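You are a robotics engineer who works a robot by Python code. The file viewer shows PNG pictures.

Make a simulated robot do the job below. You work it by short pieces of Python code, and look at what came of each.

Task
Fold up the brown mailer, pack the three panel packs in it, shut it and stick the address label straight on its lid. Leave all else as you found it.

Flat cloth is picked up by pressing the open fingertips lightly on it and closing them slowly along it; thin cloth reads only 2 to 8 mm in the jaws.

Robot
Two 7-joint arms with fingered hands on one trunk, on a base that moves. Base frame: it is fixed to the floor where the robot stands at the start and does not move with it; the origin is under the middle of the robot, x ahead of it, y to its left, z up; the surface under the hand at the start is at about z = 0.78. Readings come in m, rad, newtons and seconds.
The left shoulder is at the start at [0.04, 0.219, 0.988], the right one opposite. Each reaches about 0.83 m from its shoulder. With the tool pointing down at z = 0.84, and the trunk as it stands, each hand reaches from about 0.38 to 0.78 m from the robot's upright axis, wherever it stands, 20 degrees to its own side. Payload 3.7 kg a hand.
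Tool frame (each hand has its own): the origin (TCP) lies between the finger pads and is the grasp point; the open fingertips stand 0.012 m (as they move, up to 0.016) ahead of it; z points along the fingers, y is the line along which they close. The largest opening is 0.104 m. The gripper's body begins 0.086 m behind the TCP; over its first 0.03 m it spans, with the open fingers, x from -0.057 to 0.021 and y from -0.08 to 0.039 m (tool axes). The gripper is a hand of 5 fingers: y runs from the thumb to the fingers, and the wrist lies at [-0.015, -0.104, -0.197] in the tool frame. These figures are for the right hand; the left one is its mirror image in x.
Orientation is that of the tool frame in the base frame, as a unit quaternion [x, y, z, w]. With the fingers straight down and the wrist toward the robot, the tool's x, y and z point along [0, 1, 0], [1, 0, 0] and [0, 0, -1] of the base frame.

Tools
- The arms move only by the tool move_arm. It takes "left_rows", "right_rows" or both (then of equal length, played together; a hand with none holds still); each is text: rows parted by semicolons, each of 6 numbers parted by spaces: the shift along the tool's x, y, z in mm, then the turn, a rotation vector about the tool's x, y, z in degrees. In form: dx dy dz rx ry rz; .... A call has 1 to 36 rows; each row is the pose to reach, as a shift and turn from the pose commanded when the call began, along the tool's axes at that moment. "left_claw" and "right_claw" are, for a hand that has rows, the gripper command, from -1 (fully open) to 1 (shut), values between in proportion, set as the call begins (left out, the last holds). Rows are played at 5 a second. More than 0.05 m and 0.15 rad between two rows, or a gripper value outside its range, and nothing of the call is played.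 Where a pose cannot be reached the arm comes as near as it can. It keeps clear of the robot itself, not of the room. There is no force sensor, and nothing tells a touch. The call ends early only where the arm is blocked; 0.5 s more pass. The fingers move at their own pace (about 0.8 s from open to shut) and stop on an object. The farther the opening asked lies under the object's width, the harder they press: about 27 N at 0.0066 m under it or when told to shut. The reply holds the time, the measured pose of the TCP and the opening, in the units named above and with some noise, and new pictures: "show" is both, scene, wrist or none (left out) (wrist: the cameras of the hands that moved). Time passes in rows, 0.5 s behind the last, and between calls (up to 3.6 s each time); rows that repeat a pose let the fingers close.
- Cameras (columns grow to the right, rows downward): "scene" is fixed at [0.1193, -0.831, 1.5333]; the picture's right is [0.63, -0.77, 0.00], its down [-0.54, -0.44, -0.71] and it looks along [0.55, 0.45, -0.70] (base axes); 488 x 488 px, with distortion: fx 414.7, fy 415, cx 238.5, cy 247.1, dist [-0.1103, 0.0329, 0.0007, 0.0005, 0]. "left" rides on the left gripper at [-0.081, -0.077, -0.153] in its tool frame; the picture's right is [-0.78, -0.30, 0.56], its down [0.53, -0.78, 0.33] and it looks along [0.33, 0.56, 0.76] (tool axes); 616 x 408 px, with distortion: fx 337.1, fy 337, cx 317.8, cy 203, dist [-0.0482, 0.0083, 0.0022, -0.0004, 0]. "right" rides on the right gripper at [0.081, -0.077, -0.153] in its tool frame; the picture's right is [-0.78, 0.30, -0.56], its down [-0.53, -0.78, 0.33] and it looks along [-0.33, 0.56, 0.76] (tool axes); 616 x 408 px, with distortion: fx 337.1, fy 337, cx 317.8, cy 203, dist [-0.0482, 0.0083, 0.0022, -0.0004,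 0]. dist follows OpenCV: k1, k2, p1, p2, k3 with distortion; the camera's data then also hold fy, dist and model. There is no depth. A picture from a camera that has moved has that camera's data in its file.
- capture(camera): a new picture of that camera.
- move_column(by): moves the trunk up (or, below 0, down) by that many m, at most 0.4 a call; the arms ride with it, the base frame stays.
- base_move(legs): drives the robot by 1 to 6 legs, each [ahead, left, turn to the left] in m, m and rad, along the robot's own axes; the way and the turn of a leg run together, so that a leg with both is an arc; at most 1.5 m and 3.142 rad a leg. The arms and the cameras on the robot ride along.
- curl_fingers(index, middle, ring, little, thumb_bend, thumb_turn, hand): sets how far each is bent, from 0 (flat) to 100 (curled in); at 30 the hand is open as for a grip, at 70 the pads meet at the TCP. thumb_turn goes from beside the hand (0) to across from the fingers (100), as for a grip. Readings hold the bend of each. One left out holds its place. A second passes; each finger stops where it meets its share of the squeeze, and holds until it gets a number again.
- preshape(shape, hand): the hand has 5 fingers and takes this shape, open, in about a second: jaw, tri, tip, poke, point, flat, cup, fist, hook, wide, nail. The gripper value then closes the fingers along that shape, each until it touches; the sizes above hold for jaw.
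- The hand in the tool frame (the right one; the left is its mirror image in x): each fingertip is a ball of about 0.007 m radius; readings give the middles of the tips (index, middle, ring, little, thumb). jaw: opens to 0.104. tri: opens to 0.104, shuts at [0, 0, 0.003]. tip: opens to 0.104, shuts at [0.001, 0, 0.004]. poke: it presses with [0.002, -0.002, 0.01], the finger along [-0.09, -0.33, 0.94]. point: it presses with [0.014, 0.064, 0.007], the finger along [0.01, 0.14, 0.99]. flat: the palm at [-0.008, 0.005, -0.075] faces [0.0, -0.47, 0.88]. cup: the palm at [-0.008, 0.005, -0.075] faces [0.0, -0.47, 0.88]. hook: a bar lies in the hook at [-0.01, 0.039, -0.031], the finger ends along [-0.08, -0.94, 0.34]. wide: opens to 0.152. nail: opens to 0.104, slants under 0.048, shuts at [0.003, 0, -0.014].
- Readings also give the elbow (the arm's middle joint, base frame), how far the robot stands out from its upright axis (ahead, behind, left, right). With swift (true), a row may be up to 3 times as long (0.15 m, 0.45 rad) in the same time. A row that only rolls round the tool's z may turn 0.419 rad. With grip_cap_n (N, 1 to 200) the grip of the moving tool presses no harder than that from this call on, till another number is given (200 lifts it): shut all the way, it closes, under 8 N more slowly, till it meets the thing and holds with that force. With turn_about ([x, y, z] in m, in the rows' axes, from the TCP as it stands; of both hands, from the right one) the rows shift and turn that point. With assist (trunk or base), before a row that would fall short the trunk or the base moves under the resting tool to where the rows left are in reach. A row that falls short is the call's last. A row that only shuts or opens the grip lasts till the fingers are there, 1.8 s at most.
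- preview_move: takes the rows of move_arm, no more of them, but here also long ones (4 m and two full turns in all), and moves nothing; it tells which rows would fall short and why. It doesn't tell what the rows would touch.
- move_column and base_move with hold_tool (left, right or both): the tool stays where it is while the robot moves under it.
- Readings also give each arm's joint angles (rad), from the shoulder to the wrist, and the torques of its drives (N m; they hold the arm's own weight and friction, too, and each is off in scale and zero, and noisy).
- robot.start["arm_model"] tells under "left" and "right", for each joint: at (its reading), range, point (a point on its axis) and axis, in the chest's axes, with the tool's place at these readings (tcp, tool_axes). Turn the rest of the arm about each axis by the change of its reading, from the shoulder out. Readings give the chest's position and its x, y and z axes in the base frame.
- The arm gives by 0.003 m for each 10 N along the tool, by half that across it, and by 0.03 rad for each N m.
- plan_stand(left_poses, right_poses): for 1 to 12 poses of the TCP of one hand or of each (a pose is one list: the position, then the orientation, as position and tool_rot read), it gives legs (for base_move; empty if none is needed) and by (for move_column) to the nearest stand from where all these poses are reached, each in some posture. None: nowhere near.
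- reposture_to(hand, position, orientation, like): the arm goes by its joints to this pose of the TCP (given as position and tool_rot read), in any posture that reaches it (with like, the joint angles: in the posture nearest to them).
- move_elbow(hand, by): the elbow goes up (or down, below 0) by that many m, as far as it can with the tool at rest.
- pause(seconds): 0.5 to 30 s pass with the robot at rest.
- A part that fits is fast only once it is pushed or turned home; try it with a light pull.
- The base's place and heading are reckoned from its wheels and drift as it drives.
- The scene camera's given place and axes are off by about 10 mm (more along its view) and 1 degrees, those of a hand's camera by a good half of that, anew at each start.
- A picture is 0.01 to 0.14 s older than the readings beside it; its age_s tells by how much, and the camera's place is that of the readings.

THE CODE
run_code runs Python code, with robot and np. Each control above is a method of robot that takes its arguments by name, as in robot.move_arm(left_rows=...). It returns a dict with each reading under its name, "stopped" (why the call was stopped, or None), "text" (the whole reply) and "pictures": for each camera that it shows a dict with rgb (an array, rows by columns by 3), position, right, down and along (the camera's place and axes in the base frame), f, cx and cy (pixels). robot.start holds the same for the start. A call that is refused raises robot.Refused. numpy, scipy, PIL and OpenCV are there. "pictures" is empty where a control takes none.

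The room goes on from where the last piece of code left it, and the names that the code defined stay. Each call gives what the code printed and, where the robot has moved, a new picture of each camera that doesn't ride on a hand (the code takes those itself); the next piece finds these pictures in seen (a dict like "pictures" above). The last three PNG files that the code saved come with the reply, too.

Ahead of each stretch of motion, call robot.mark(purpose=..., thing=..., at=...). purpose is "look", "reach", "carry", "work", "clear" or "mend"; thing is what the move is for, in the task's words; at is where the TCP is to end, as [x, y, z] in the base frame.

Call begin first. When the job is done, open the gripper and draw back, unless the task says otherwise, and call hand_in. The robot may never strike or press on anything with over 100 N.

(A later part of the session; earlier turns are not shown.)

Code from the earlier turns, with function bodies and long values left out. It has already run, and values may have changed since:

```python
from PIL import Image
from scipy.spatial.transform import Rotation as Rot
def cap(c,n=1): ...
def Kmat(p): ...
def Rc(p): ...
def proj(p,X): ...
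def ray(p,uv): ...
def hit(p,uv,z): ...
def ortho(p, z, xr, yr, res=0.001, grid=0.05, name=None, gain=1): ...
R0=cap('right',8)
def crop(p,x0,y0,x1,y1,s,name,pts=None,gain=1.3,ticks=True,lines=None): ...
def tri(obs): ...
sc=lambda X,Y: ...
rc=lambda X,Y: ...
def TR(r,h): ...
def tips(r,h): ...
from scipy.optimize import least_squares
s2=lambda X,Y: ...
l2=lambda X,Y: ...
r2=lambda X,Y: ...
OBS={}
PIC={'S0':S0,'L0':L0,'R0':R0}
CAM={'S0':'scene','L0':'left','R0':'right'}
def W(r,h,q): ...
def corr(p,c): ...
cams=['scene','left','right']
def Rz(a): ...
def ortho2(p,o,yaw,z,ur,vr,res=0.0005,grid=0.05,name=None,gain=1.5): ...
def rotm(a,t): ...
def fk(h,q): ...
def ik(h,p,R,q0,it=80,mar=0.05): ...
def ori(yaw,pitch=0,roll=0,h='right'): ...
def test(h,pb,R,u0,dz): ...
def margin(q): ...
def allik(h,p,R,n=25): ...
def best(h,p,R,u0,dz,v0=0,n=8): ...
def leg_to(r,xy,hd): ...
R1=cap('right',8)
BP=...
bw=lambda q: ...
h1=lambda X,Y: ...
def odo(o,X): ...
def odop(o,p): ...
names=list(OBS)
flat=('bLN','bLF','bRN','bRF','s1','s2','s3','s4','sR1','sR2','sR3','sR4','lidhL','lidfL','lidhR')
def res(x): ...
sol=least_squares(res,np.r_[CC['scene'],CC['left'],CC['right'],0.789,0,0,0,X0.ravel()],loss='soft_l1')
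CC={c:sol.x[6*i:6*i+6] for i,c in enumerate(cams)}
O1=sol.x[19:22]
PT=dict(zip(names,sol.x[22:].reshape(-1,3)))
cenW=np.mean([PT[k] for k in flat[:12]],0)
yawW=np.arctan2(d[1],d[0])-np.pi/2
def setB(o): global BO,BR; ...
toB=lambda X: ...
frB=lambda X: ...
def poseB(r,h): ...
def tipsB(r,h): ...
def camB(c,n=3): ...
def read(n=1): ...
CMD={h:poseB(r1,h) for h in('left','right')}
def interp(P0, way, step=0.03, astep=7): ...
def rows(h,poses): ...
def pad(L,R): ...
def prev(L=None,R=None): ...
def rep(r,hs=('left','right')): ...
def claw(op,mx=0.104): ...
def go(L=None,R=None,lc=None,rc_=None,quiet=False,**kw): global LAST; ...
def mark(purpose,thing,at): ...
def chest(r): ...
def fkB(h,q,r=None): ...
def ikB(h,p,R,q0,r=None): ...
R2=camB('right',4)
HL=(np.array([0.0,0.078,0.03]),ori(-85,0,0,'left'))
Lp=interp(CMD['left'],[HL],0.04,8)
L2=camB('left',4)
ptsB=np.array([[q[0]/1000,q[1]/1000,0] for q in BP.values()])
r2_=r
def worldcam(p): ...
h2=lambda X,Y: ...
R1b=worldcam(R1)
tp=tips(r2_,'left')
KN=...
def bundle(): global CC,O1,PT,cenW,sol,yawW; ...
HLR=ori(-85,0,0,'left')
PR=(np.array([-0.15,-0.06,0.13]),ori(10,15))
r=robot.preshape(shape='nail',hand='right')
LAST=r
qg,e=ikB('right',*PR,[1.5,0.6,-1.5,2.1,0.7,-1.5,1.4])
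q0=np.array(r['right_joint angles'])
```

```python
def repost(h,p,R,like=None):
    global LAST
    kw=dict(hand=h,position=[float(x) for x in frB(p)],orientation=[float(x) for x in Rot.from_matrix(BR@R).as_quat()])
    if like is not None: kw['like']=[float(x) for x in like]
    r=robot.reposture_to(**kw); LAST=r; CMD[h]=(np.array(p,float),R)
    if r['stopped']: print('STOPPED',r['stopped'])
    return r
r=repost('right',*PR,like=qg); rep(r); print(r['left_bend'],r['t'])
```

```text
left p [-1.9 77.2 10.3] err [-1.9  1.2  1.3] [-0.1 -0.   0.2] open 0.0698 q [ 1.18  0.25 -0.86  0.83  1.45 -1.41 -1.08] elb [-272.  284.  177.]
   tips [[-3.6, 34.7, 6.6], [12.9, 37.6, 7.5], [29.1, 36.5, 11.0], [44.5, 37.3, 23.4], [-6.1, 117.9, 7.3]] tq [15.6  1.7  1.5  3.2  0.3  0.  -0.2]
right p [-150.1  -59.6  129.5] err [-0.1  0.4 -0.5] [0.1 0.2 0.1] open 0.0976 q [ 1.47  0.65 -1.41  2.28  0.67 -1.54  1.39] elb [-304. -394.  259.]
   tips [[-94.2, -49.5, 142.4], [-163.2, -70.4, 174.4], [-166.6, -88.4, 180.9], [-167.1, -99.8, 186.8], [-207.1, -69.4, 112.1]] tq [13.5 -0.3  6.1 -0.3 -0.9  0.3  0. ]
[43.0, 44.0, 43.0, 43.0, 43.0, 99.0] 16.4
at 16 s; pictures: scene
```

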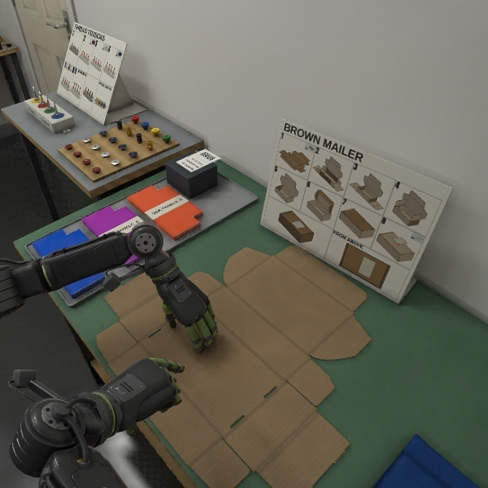

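```python
RF=ori(5,15)
mark('reach','brown mailer front wall',(-0.14,-0.06,0.03))
r=go(R=interp(CMD['right'],[((-0.142,-0.06,0.03),RF,5)]),rc_=claw(0.040))
print(r['right_fingertips'],r['right_bend']); rep(r,['left'])
Rr=camB('right',4); Ll=camB('left',4); Ss=camB('scene',4)
# blank outline
def outline(sgn):
    return np.array([[-80,135],[-158.5,135],[-154,187],[-141,212],[-85,212],[-83,136],[-82,216],[-78,221],[-75,298],[75,298],[78,221],[82,216],[83,136],[85,212],[141,212],[154,187],[158.5,135],[161,127],[166,150],[185,173],[229,196],[286,196],[310,127],[317,126],[317,122],[370,122],[388,104],[388,0]])*[1,sgn]/1000
OL=[np.c_[outline(s),np.zeros(28)] for s in(1,-1)]+[np.array([[-.1585,-.135,0],[-.1585,.135,0]]),np.array([[-.0805,-.135,0],[-.0805,.135,0]])]
crop(Rr,0,0,616,408,2.4,'a.png',pts=tipsB(r,'right'),lines=OL,gain=1.6)
crop(Ll,300,0,616,250,4,'b.png',pts=tipsB(r,'right'),lines=OL,gain=1.6)
crop(Ss,70,330,230,470,6,'c.png',pts=tipsB(r,'right'),lines=OL,gain=1.8)
```

```text
right p [-140.6  -59.9   29.4] err [ 1.4  0.1 -0.6] [-0.1  0.1  0.1] open 0.0391 q [ 1.28  0.61 -1.59  2.19  0.36 -1.5   1.53] elb [-308. -381.  206.]
   tips [[-119.7, -56.3, 50.1], [-155.7, -70.3, 75.3], [-160.0, -86.8, 82.1], [-161.1, -98.3, 86.8], [-170.9, -61.8, 36.9]] tq [13.3  0.3  5.8  1.7 -0.9  0.   0.1]
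[[0.0017, 0.0257, -0.0145], [-0.009, -0.0036, -0.0484], [-0.0251, -0.0075, -0.0564], [-0.0364, -0.0083, -0.0615], [0.0008, -0.0274, -0.015]] [66.0, 93.0, 95.0, 96.0, 42.0, 100.0]
left p [-1.9 77.3 10.3] err [-1.9  1.3  1.3] [-0.1 -0.   0.2] open 0.0701 q [ 1.18  0.25 -0.86  0.83  1.45 -1.41 -1.08] elb [-272.  284.  177.]
   tips [[-3.6, 34.8, 6.6], [12.8, 37.7, 7.5], [29.1, 36.6, 11.0], [44.5, 37.4, 23.4], [-6.2, 118.0, 7.3]] tq [15.7  1.8  1.6  3.1  0.3  0.  -0.2]
at 18 s; pictures: scene, a.png, b.png, c.png
```

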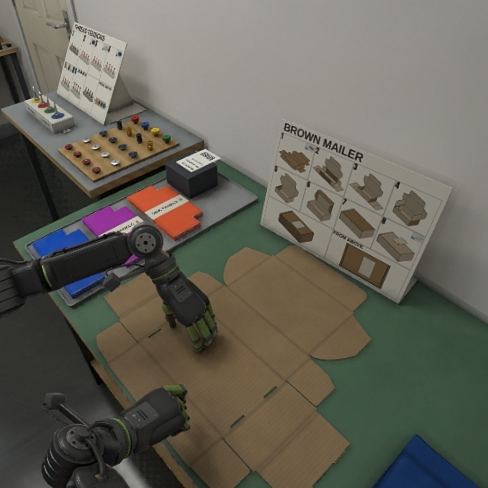

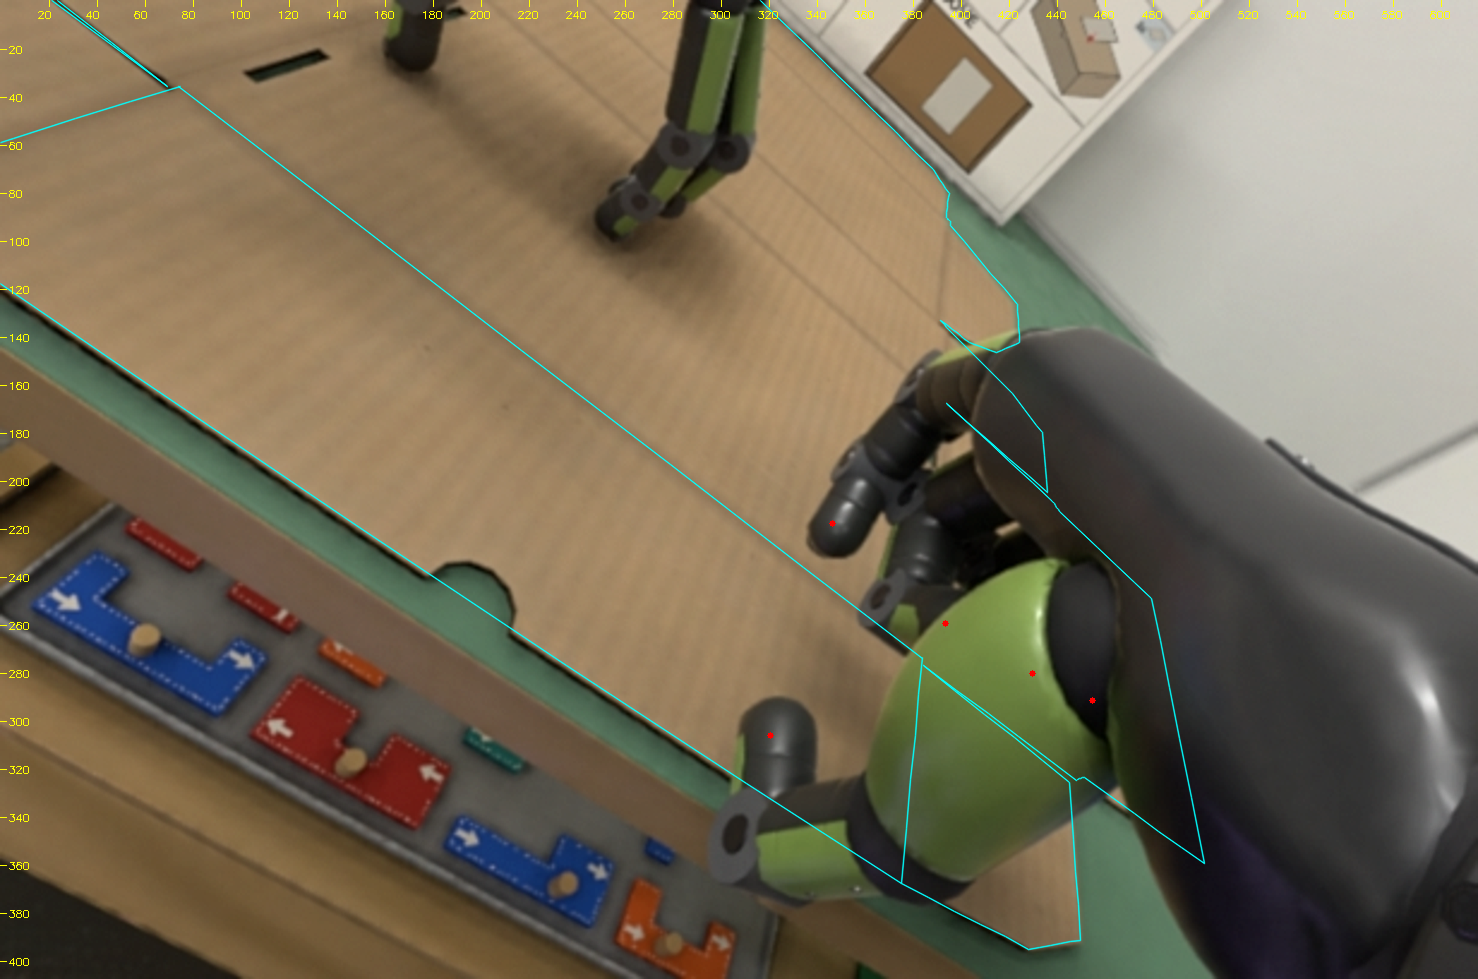

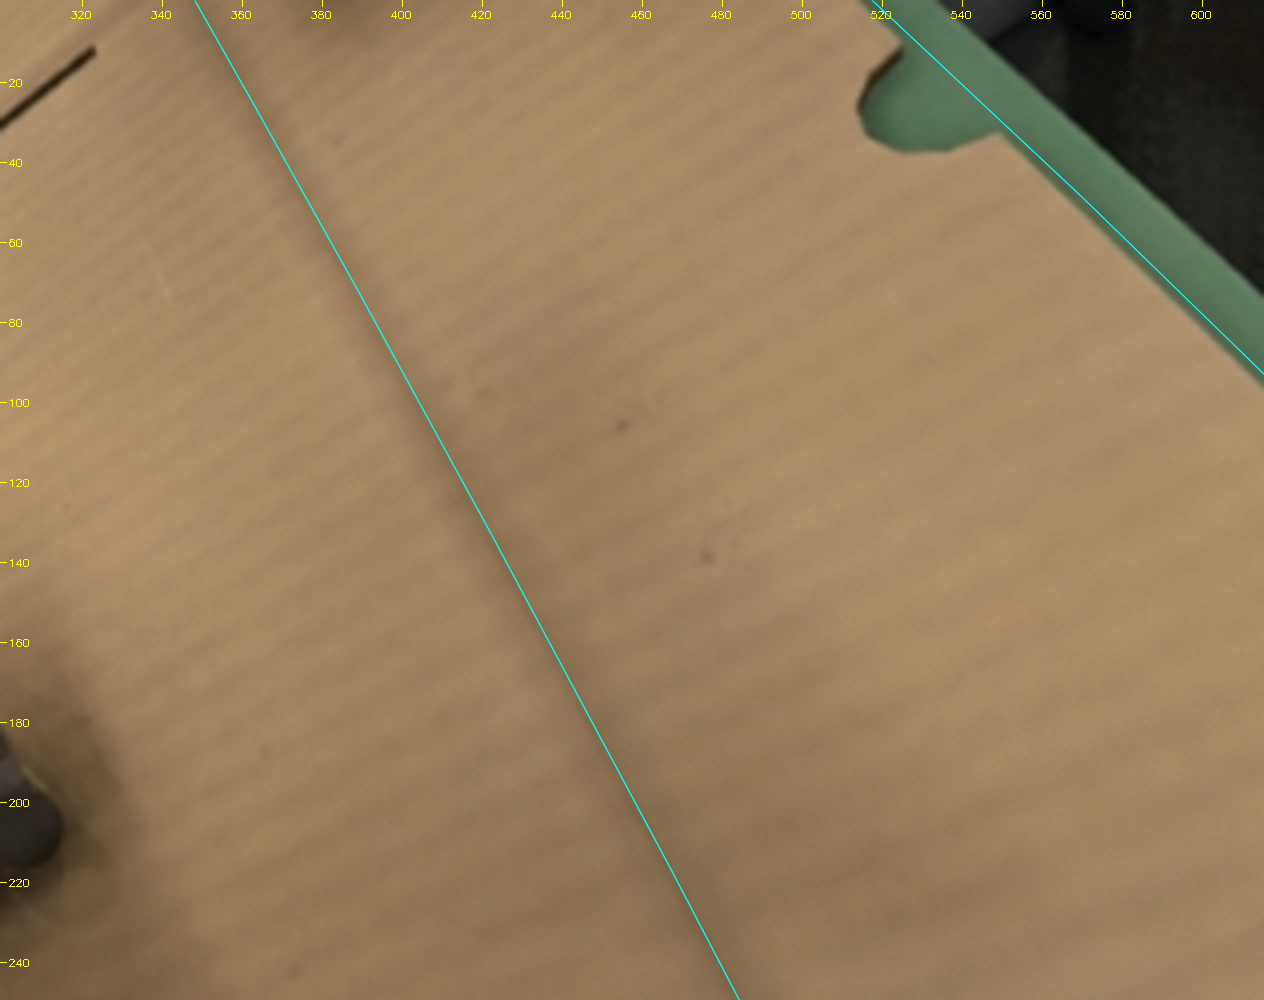

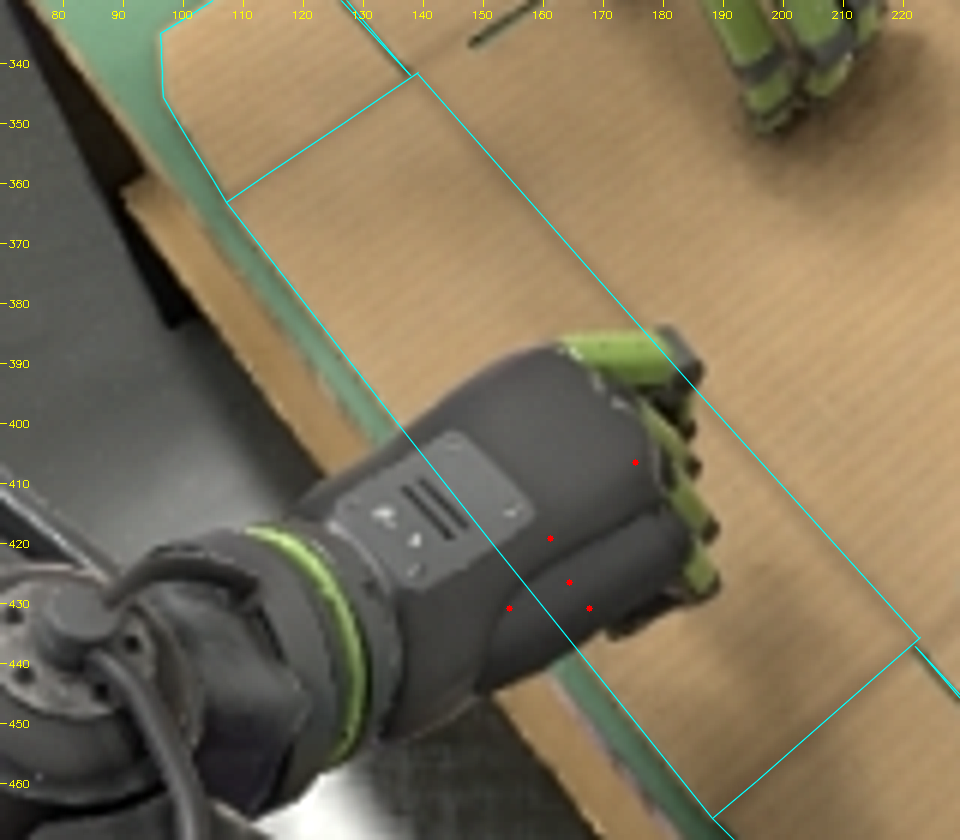

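```python
def toolcam(p,r,h):
    pp,R=poseB(r,h); q=dict(p); q['position']=(p['position']-pp)@R; q['right'],q['down'],q['along']=Rc(p)@R; return q
def hitx(p,uv,x,ax=0):
    d=ray(p,uv); t=(x-p['position'][ax])/d[:,ax]; return p['position']+d*t[:,None]
Rt=toolcam(Rr,LAST,'right'); h24=lambda X,Y:(X/2.4-.5,Y/2.4-.5)
print('thumb tip',hitx(Rt,[h24(776,735)],0.0008)*1000,'IP cap',hitx(Rt,[h24(736,832)],0.009)*1000,'MCP',hitx(Rt,[h24(915,825)],0.0)*1000)
print('idx tip',hitx(Rt,[h24(835,530)],0.0017)*1000,'DIP',hitx(Rt,[h24(845,462)],0.011)*1000,'PIP',hitx(Rt,[h24(915,385)],0.013)*1000)
R0t=toolcam(R2,{'right_position':frB(CMD['right'][0]),'right_tool_rot':[0,0,0,1]},'right') if False else Rt
print('open thumb IP',hitx(Rt,[(295.3,355)],0.009)*1000,'nail',hitx(Rt,[(272,391),(290,395)],np.array([0.005,-0.005]))*1000,'idx DIP/PIP',hitx(Rt,[(343.5,173.5),(363.5,166)],np.array([0.016,0.018]))*1000)
# left index seen from the right camera
print('left idx joints',(hitx(Rr,[h24(612,218),h24(640,202),h24(681,146)],np.array([-0.0036,-0.012,-0.013]))*1000).round(1))
crop(Rr,280,270,380,390,9,'a.png',gain=2.2)
print('drawer',[(z,(hit(Rr,[h24(0,745),h24(390,975)],z)*1000).round(0).tolist()) for z in(-0.03,-0.05)], (hit(Rr,[h24(0,350),h24(700,830)],-0.003)*1000).round(0))
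print('scene drawer',[(z,(hit(Ss,[(91,363),(152,446)],z)*1000).round(0).tolist()) for z in(-0.03,-0.05,-0.1,-0.15)])
```

```text
thumb tip [[  0.8        -27.63540672 -17.42766165]] IP cap [[  9.         -50.23543245 -28.17549182]] MCP [[ 1.38777878e-14 -4.59280172e+01 -6.14722580e+01]]
idx tip [[  1.7         22.89319113 -16.80605686]] DIP [[ 11.          31.94268179 -27.85681528]] PIP [[ 13.          41.73884299 -49.82211057]]
open thumb IP [[  9.         -53.90867356 -21.82895886]] nail [[  5.         -68.31791933  -4.90575319]
 [ -5.         -66.86041745  -3.6570319 ]] idx DIP/PIP [[ 16.          45.56496786 -21.09467589]
 [ 18.          36.87550762 -43.70489298]]
left idx joints [[ -3.6  34.3   7.8]
 [-12.   29.3  24.2]
 [-13.   29.2  49.1]]
drawer [(-0.03, [[-217.0, 51.0, -30.0], [-220.0, -31.0, -30.0]]), (-0.05, [[-212.0, 55.0, -50.0], [-216.0, -36.0, -50.0]])] [[-168.   97.   -3.]
 [-174.  -74.   -3.]]
scene drawer [(-0.03, [[-181.0, 179.0, -30.0], [-182.0, -53.0, -30.0]]), (-0.05, [[-179.0, 193.0, -50.0], [-180.0, -45.0, -50.0]]), (-0.1, [[-174.0, 229.0, -100.0], [-175.0, -24.0, -100.0]]), (-0.15, [[-169.0, 265.0, -150.0], [-171.0, -3.0, -150.0]])]
at 18 s; pictures: a.png
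```

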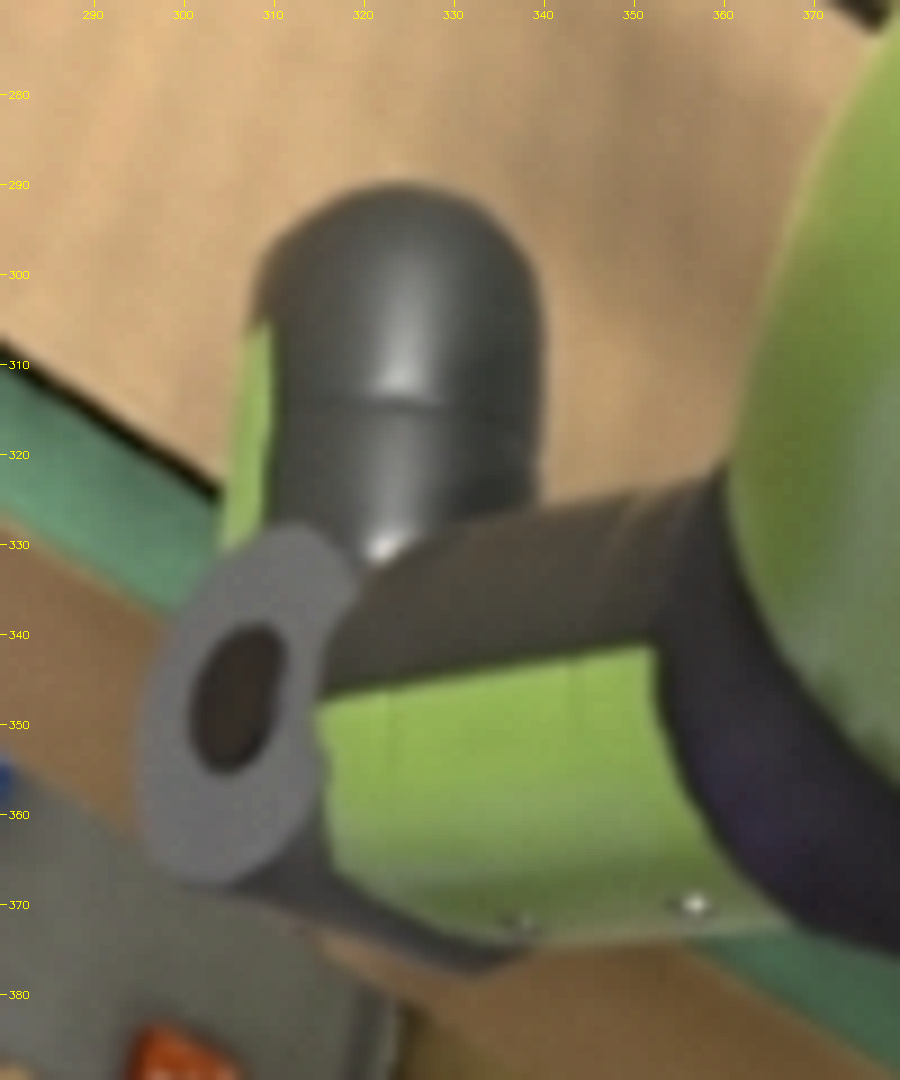

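```python
TH=np.array([0.0008,-0.0274,-0.015])
def at(pt,R,off,h='right'):
    o=np.array(off,float).copy()
    if h=='left': o[0]*=-1
    return (np.array(pt,float)-R@o,R)
RF=ori(0,6)
mark('reach','brown mailer front wall',at((-0.168,-0.06,0.006),RF,TH)[0])
Rp=interp(CMD['right'],[at((-0.1685,-0.06,0.013),RF,TH)+(3,),at((-0.1685,-0.06,0.006),RF,TH)+(3,)])
Lp=interp(CMD['left'],[((0,0.076,0.0075),HLR,2)])
r=go(L=Lp,R=Rp); print(r['right_fingertips'],r['right_bend'])
Rr=camB('right',3)
crop(Rr,230,230,400,400,5,'a.png',gain=2.0,pts=tipsB(r,'right'))
```

```text
left p [-1.7 77.7 10.3] err [-1.7  1.7  2.8] [-0.1 -0.   0.2] open 0.0701 q [ 1.18  0.24 -0.86  0.83  1.45 -1.41 -1.09] elb [-272.  284.  177.]
   tips [[-3.4, 35.3, 6.6], [12.4, 36.9, 6.6], [29.2, 37.0, 11.0], [44.6, 37.8, 23.4], [-6.0, 118.5, 7.3]] tq [14.7  2.6  1.1  2.4 -0.2  0.  -0.2]
right p [-140.   -61.4   -6.5] err [-0.3 -0.6 -0.4] [-0.2 -0.  -0.2] open 0.0403 q [ 1.24  0.55 -1.57  2.06  0.48 -1.52  1.53] elb [-305. -364.  191.]
   tips [[-114.2, -60.2, 10.3], [-148.7, -70.1, 41.3], [-152.5, -86.1, 47.1], [-154.9, -97.5, 54.0], [-168.8, -59.4, 5.4]] tq [13.  -0.3  5.8  1.5 -0.9  0.1  0.1]
[[0.0012, 0.0274, -0.014], [-0.009, -0.0036, -0.0484], [-0.025, -0.0067, -0.0545], [-0.0364, -0.0083, -0.0615], [0.0018, -0.0274, -0.0148]] [64.0, 93.0, 95.0, 96.0, 43.0, 100.0]
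at 20 s; pictures: scene, a.png
```

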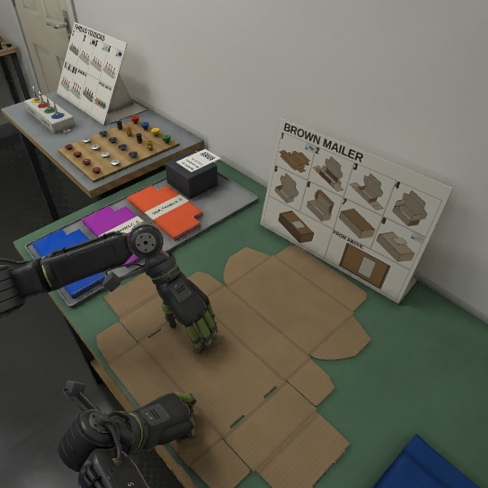

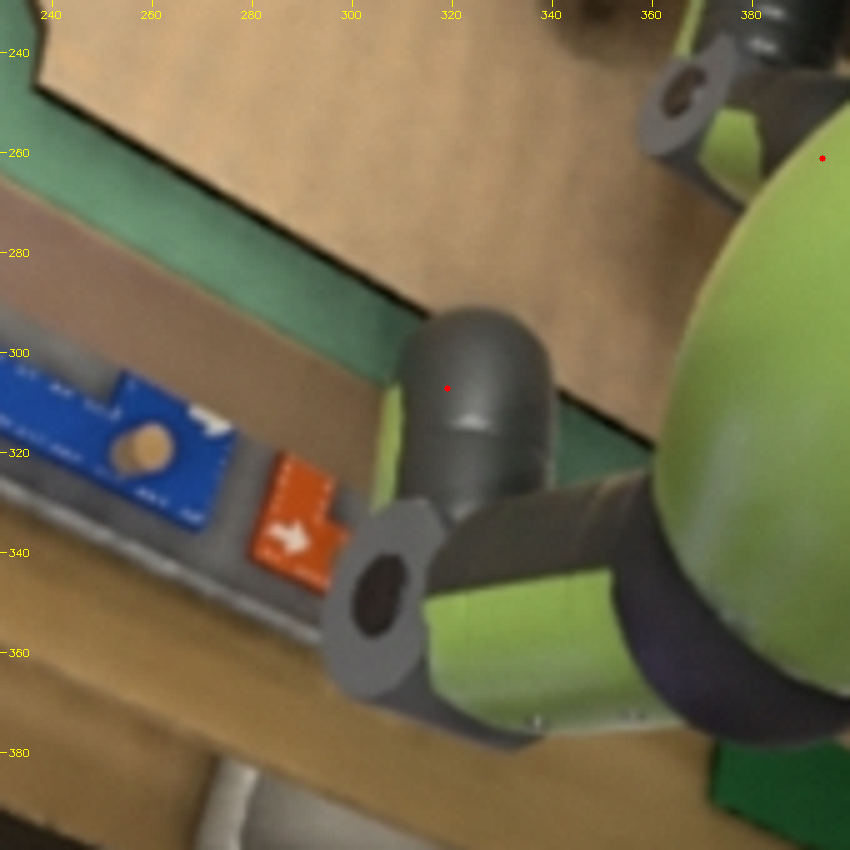

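```python
RF=ori(0,10)
r=go(R=interp(CMD['right'],[at((-0.167,-0.06,0.0035),RF,TH)+(2,)])); print(r['right_fingertips'],r['right_bend'])
```

```text
right p [-137.7  -61.1   -6.9] err [-0.3 -0.3 -0.3] [-0.   0.2 -0.1] open 0.0403 q [ 1.22  0.56 -1.59  2.09  0.39 -1.52  1.56] elb [-305. -366.  188.]
   tips [[-113.1, -60.0, 11.6], [-149.6, -70.1, 40.2], [-153.7, -86.1, 45.7], [-156.5, -97.5, 52.4], [-167.3, -59.3, 3.0]] tq [12.9  0.7  5.4  1.8 -0.9 -0.1  0. ]
[[0.0012, 0.0274, -0.014], [-0.009, -0.0036, -0.0484], [-0.025, -0.0067, -0.0545], [-0.0364, -0.0083, -0.0615], [0.0018, -0.0274, -0.0148]] [64.0, 93.0, 95.0, 96.0, 44.0, 100.0]
at 20 s; pictures: scene
```

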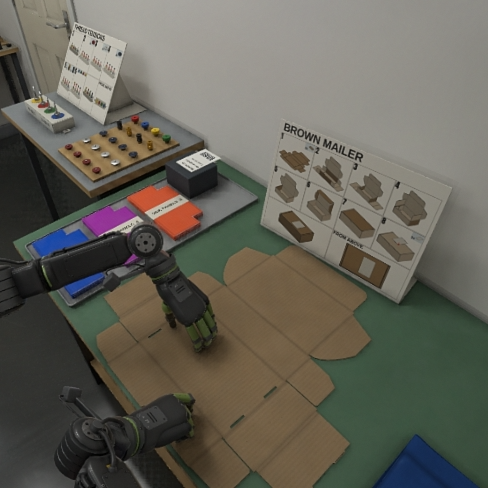

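```python
Rr=camB('right',4)
crop(Rr,0,0,616,408,2.4,'a.png',pts=tipsB(LAST,'right'),lines=OL+[np.array([[-.168,-.2,-.002],[-.168,.2,-.002]])],gain=1.6)
```

```text
at 20 s; pictures: a.png
```

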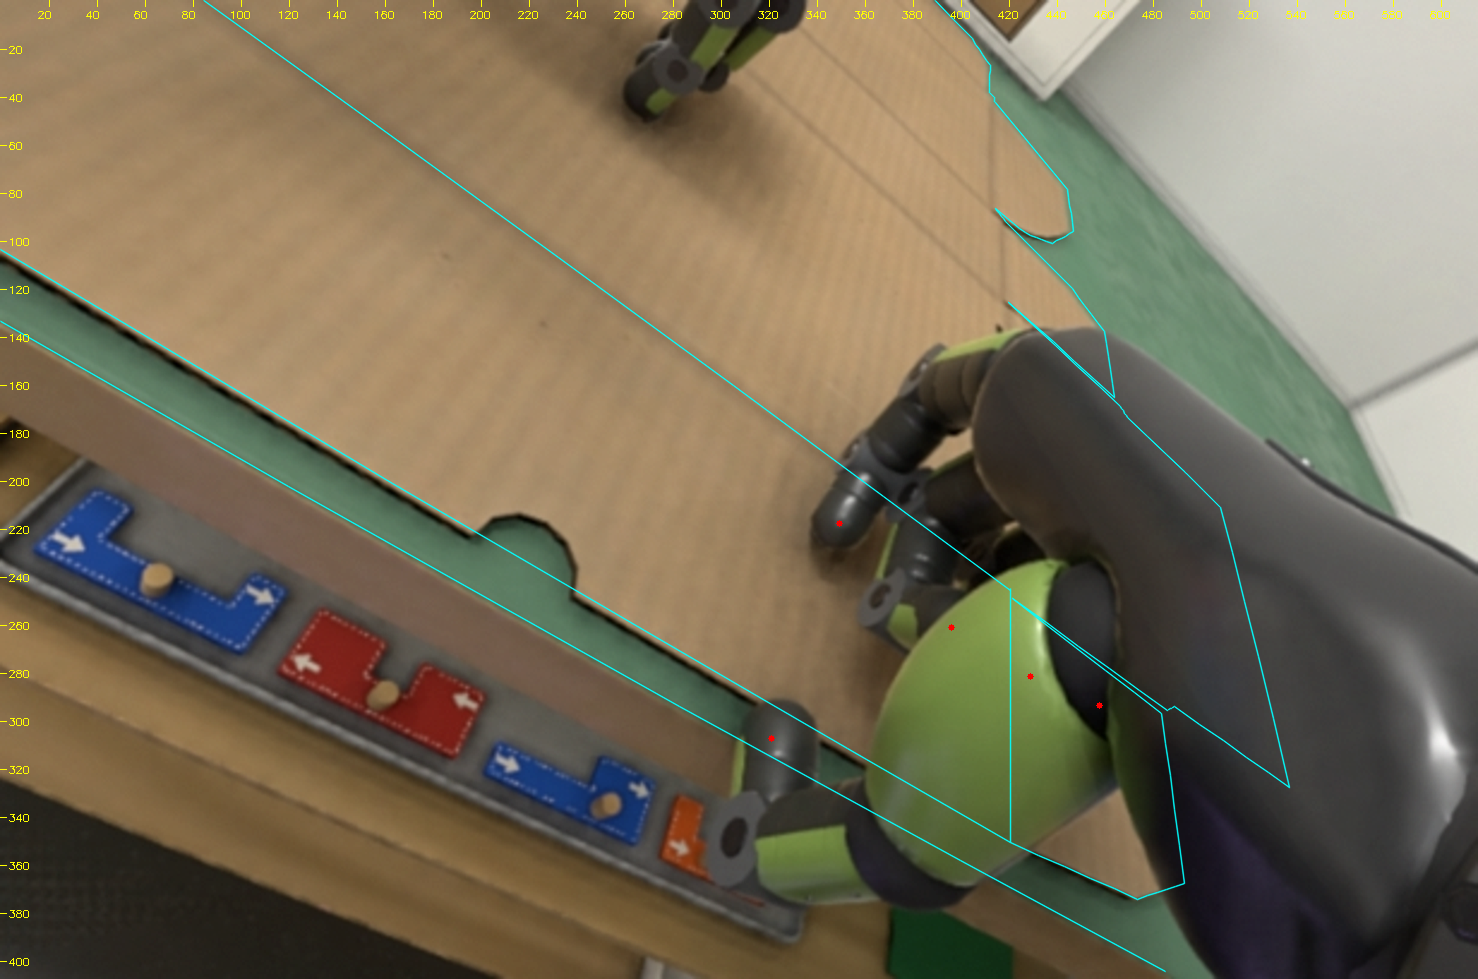

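```python
r=go(R=interp(CMD['right'],[at((-0.1665,-0.06,0.0015),RF,TH)+(1,)])); print(r['right_fingertips'],r['right_bend'])
```

```text
right p [-137.   -61.3   -6.5] err [-0.1 -0.5  2.1] [-0.1  0.1 -0.2] open 0.0403 q [ 1.22  0.56 -1.59  2.08  0.39 -1.52  1.56] elb [-305. -366.  188.]
   tips [[-112.4, -60.2, 12.1], [-148.9, -70.2, 40.6], [-153.1, -86.2, 46.1], [-155.9, -97.6, 52.8], [-166.4, -60.3, 3.8]] tq [12.4  0.   4.6  0.4 -0.6  0.2  0. ]
[[0.0012, 0.0274, -0.014], [-0.009, -0.0036, -0.0484], [-0.025, -0.0067, -0.0545], [-0.0364, -0.0083, -0.0615], [0.0009, -0.0272, -0.0152]] [64.0, 93.0, 95.0, 96.0, 43.0, 100.0]
at 21 s; pictures: scene
```

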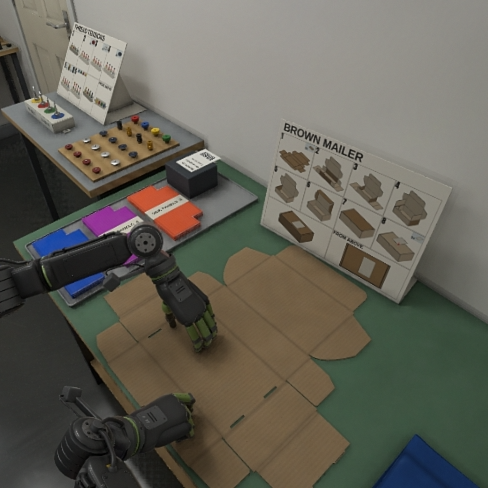

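```python
mark('work','brown mailer front wall',at((-0.159,-0.06,0.0025),RF,TH)[0])
r=go(R=interp(CMD['right'],[at((-0.159,-0.06,0.0025),RF,TH)+(4,)])); print(r['right_fingertips'],r['right_bend']); rep(r,['left'])
Rr=camB('right',3)
crop(Rr,150,180,400,400,4,'a.png',gain=2.0,lines=OL)
```

```text
right p [-130.4  -61.3   -5.1] err [-1.  -0.5  2.5] [-0.1  0.3  0.1] open 0.0408 q [ 1.22  0.55 -1.58  2.06  0.4  -1.51  1.55] elb [-305. -369.  185.]
   tips [[-105.8, -60.1, 13.4], [-142.1, -70.3, 42.1], [-146.2, -86.3, 47.6], [-148.9, -97.7, 54.2], [-161.5, -60.2, 3.5]] tq [13.1  0.4  5.6  0.3 -1.2  0.4  0.1]
[[0.0012, 0.0274, -0.014], [-0.009, -0.0036, -0.0484], [-0.025, -0.0067, -0.0545], [-0.0364, -0.0083, -0.0615], [0.0012, -0.0292, -0.0137]] [64.0, 93.0, 95.0, 96.0, 41.0, 100.0]
left p [ 0.6 76.9  9.5] err [0.6 0.9 2. ] [-0.1 -0.1  0.2] open 0.07 q [ 1.18  0.24 -0.86  0.82  1.45 -1.4  -1.09] elb [-271.  284.  176.]
   tips [[-1.1, 34.5, 5.8], [15.2, 37.0, 6.4], [31.6, 36.2, 10.3], [46.9, 37.0, 22.7], [-3.0, 119.0, 6.8]] tq [14.   1.4  1.2  3.4  0.5 -0.1 -0.2]
at 22 s; pictures: scene, a.png
```

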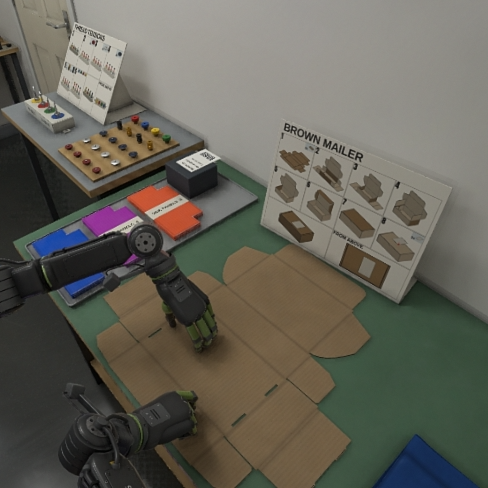

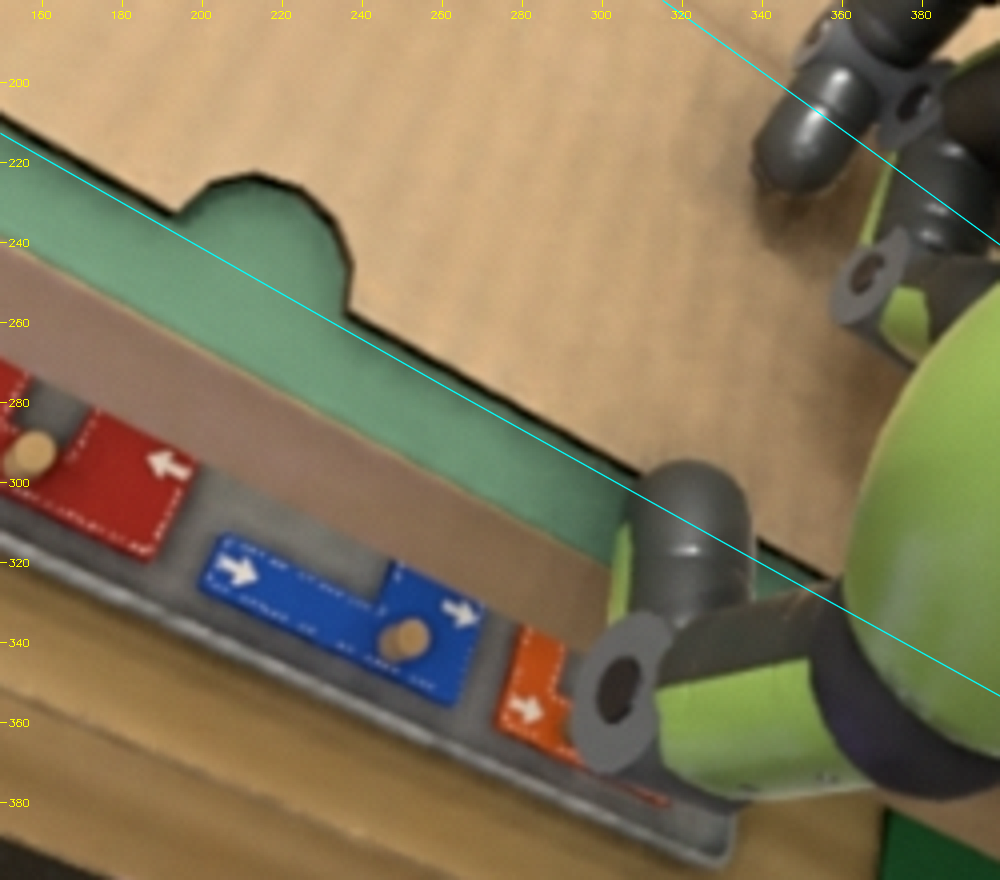

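```python
r=go(R=interp(CMD['right'],[at((-0.1585,-0.06,0.010),RF,TH)+(2,),at((-0.156,-0.06,0.020),RF,TH)+(2,)])); print(r['right_fingertips'],r['right_bend']); rep(r,['left'])
Rr=camB('right',3)
crop(Rr,0,0,616,408,2,'a.png',gain=1.7,lines=OL)
```

```text
right p [-126.1  -62.    11.2] err [ 0.3 -1.2  1.3] [-0. -0.  0.] open 0.0406 q [ 1.26  0.55 -1.57  2.07  0.44 -1.52  1.54] elb [-301. -367.  199.]
   tips [[-101.6, -60.7, 29.8], [-138.1, -70.9, 58.3], [-142.2, -86.9, 63.8], [-145.0, -98.3, 70.4], [-156.4, -60.4, 21.2]] tq [14.   0.3  6.   2.  -0.8  0.2  0. ]
[[0.0012, 0.0274, -0.014], [-0.009, -0.0036, -0.0484], [-0.025, -0.0067, -0.0545], [-0.0364, -0.0083, -0.0615], [0.0016, -0.0281, -0.0151]] [64.0, 93.0, 95.0, 96.0, 43.0, 100.0]
left p [ 0.9 76.7  9.4] err [0.9 0.7 1.9] [-0.2 -0.1  0.2] open 0.0695 q [ 1.18  0.24 -0.86  0.83  1.45 -1.4  -1.09] elb [-270.  282.  179.]
   tips [[-0.8, 34.3, 5.8], [15.6, 36.9, 6.4], [31.9, 36.1, 10.3], [47.3, 36.9, 22.7], [-2.7, 118.9, 6.6]] tq [14.1  1.9  1.2  3.   0.3 -0.1 -0.2]
at 23 s; pictures: scene, a.png
```

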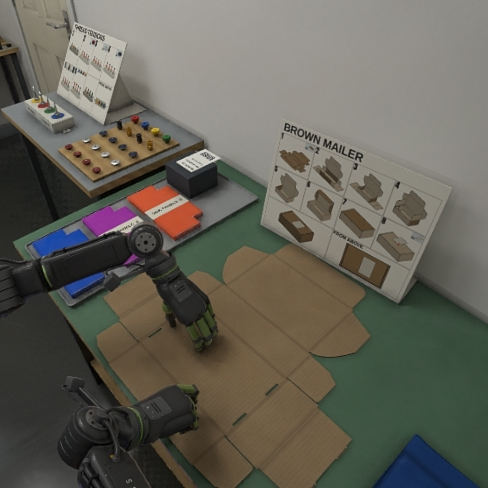

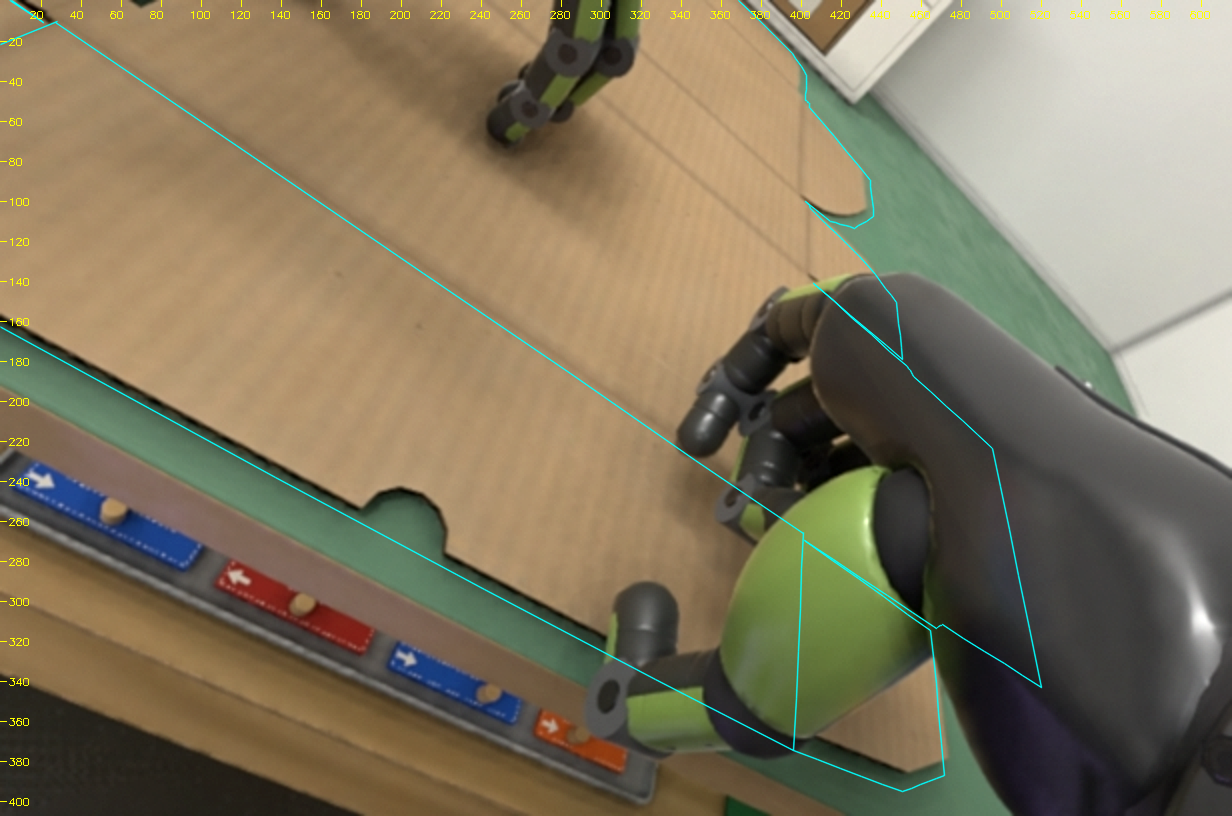

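```python
Rr=camB('right',16); Ll=camB('left',16)
a=crop(Rr,232,25,292,85,10,None,gain=2.6); b=crop(Rr,325,180,385,240,10,None,gain=2.6); c=crop(Ll,280,165,340,225,10,None,gain=2.6)
R0b=dict(R0); d=crop(R0,255,345,315,405,10,None,gain=2.2); e=crop(R0,320,155,380,215,10,None,gain=2.2); f=crop(Ll,310,320,370,380,10,None,gain=2.6)
Image.fromarray(np.vstack([np.hstack([a,b,c]),np.hstack([d,e,f])])).save('a.png')
```

```text
at 23 s; pictures: a.png
```

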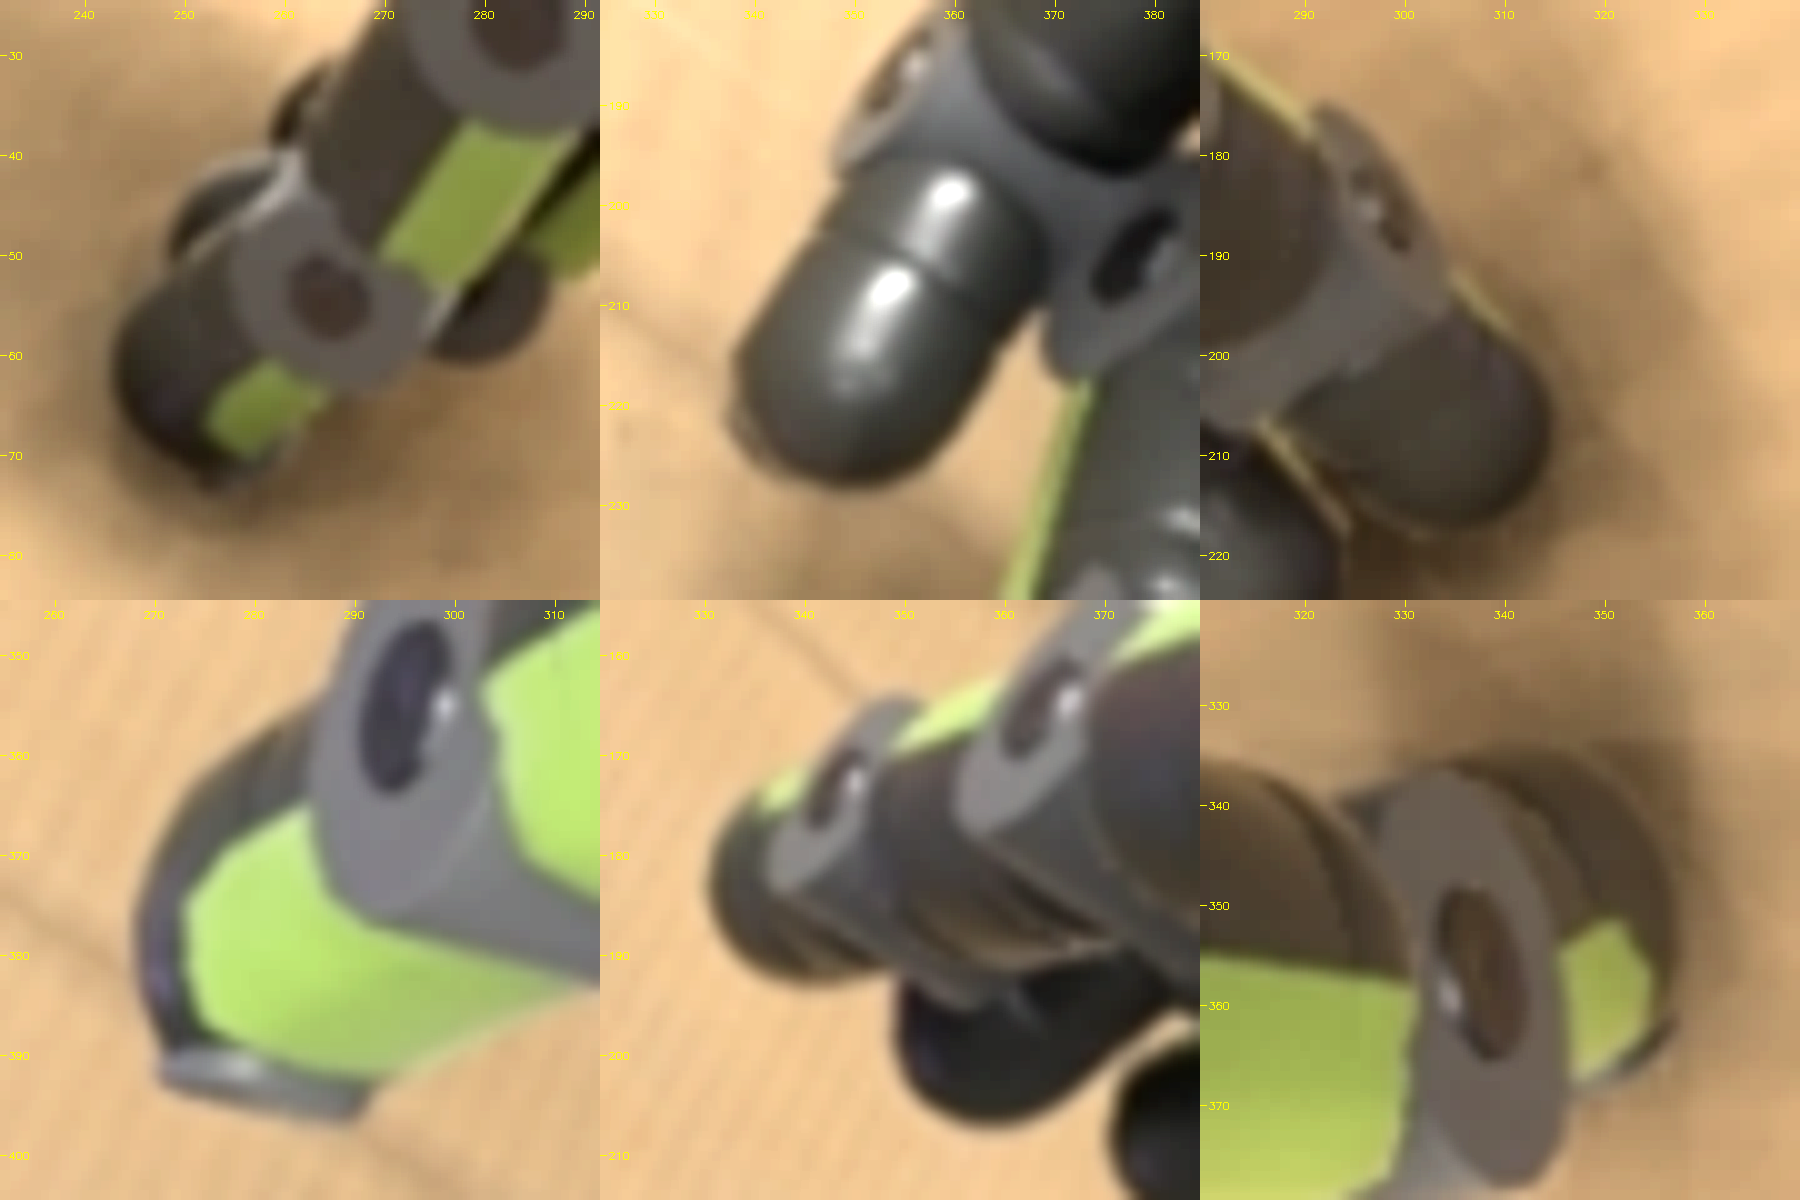

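```python
# open thumb: ball silhouette points and rod
sil=[(267.7,380),(268.5,374),(272,367),(277,361.5),(268.5,386)]
d=ray(Rt,sil); c0=np.array([-0.0002,-0.059,0.0027])
def f(x):
    c=c0+np.array([x[0],x[1],0])-Rt['position']
    return np.linalg.norm(np.cross(d,c),axis=1)-0.007
s=least_squares(f,[0,0]); cc_=c0+np.array([*s.x,0]); print(cc_*1000,proj(Rt,cc_),s.fun*1000)
for uv in [(272,391),(281,392.7),(289.5,394.3)]:
    print([((hitx(Rt,[uv],cc_[0]+dx)[0]-cc_)*1000).round(1).tolist() for dx in(0.005,0.004,0,-0.004,-0.005)])
print('IP open',((hitx(Rt,[(294.7,355)],cc_[0]+0.009)[0]-cc_)*1000).round(1))
sil=[(307.5,301),(315,292.5),(324,290.3),(333,293.5),(339,302)]
d=ray(Rt,sil); c0=np.array([0.0008,-0.0274,-0.015]); s=least_squares(f,[0,0]); cc2=c0+np.array([*s.x,0]); print(cc2*1000,s.fun*1000)
print('IP nail',((hitx(Rt,[(305.5,347)],cc2[0]+0.009)[0]-cc2)*1000).round(1))
```

```text
[ -1.72406718 -60.63026911   2.7       ] [[282.37700201 377.16677998]] [-0.04707179 -0.24218361 -0.24028028  0.40701097  0.35174416]
[[5.0, -7.4, -4.3], [4.0, -7.3, -2.3], [0.0, -6.7, 5.4], [-4.0, -6.1, 13.1], [-5.0, -5.9, 15.1]]
[[5.0, -7.3, -12.7], [4.0, -7.2, -10.9], [0.0, -6.6, -3.6], [-4.0, -6.0, 3.7], [-5.0, -5.8, 5.5]]
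[[5.0, -7.2, -20.1], [4.0, -7.1, -18.3], [0.0, -6.5, -11.4], [-4.0, -5.9, -4.5], [-5.0, -5.7, -2.7]]
IP open [  9.    7.3 -20.9]
[ -0.62127766 -26.04310342 -15.        ] [ 0.8325091  -0.06781867 -0.28192747  0.07684144  0.7934904 ]
IP nail [  9.  -24.3 -11.8]
at 23 s; pictures: none, as the robot has not moved
```

```python
tl=tipsB(LAST,'left')[0]
def fitball(p,sil,c0):
    d=ray(p,sil); Rm=Rc(p)
    def f(x):
        c=c0+x[0]*Rm[0]+x[1]*Rm[1]-p['position']
        return np.linalg.norm(np.cross(d,c),axis=1)-0.007
    s=least_squares(f,[0,0]); return c0+s.x[0]*Rm[0]+s.x[1]*Rm[1],s.fun*1000
cb,e=fitball(Rr,[(242.6,61),(244,55.5),(244,66),(248,70)],tl); print(cb*1000,tl*1000,e,proj(Rr,cb))
pl,Rl=poseB(LAST,'left')
xax=Rl[:,0]
def hitpl(p,uv,P0,n):
    d=ray(p,[uv])[0]; return p['position']+d*((P0-p['position'])@n)/(d@n)
for nm,uv,dx in [('near',(252.6,72),-0.0045),('far',(259,69.5),0.0045),('near',(252.6,72),0.0045),('far',(259,69.5),-0.0045),('DIP',(264.7,54.3),-0.0085),('PIP',(283.5,26),-0.009)]:
    print(nm,dx,((hitpl(Rr,uv,cb+xax*dx,xax)-cb)@Rl*1000).round(1))
L=[np.array([cb,cb+Rl[:,i]*0.01]) for i in range(3)]
a=crop(Rr,232,40,282,85,18,None,gain=3,lines=L[:1]+L[2:]); b=crop(Rr,232,40,282,85,18,None,gain=4)
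Image.fromarray(np.hstack([a,b])).save('a.png'); print(Rr['position'])
```

```text
[ 0.99081212 34.59872477  7.47415084] [-0.76288627 34.30369403  5.80047762] [-0.00087998 -0.00652265  0.01342453 -0.01144661] [[252.21155927  61.31139179]]
near -0.0045 [-4.5  4.1  4.5]
far 0.0045 [4.5 7.5 5.2]
near 0.0045 [ 4.5  4.6 10.3]
far -0.0045 [-4.5  6.9 -0.5]
DIP -0.0085 [ -8.5   4.1 -15.6]
PIP -0.009 [ -9.    4.  -40.7]
[-0.23080889  0.02203879  0.14922208]
at 23 s; pictures: a.png
```

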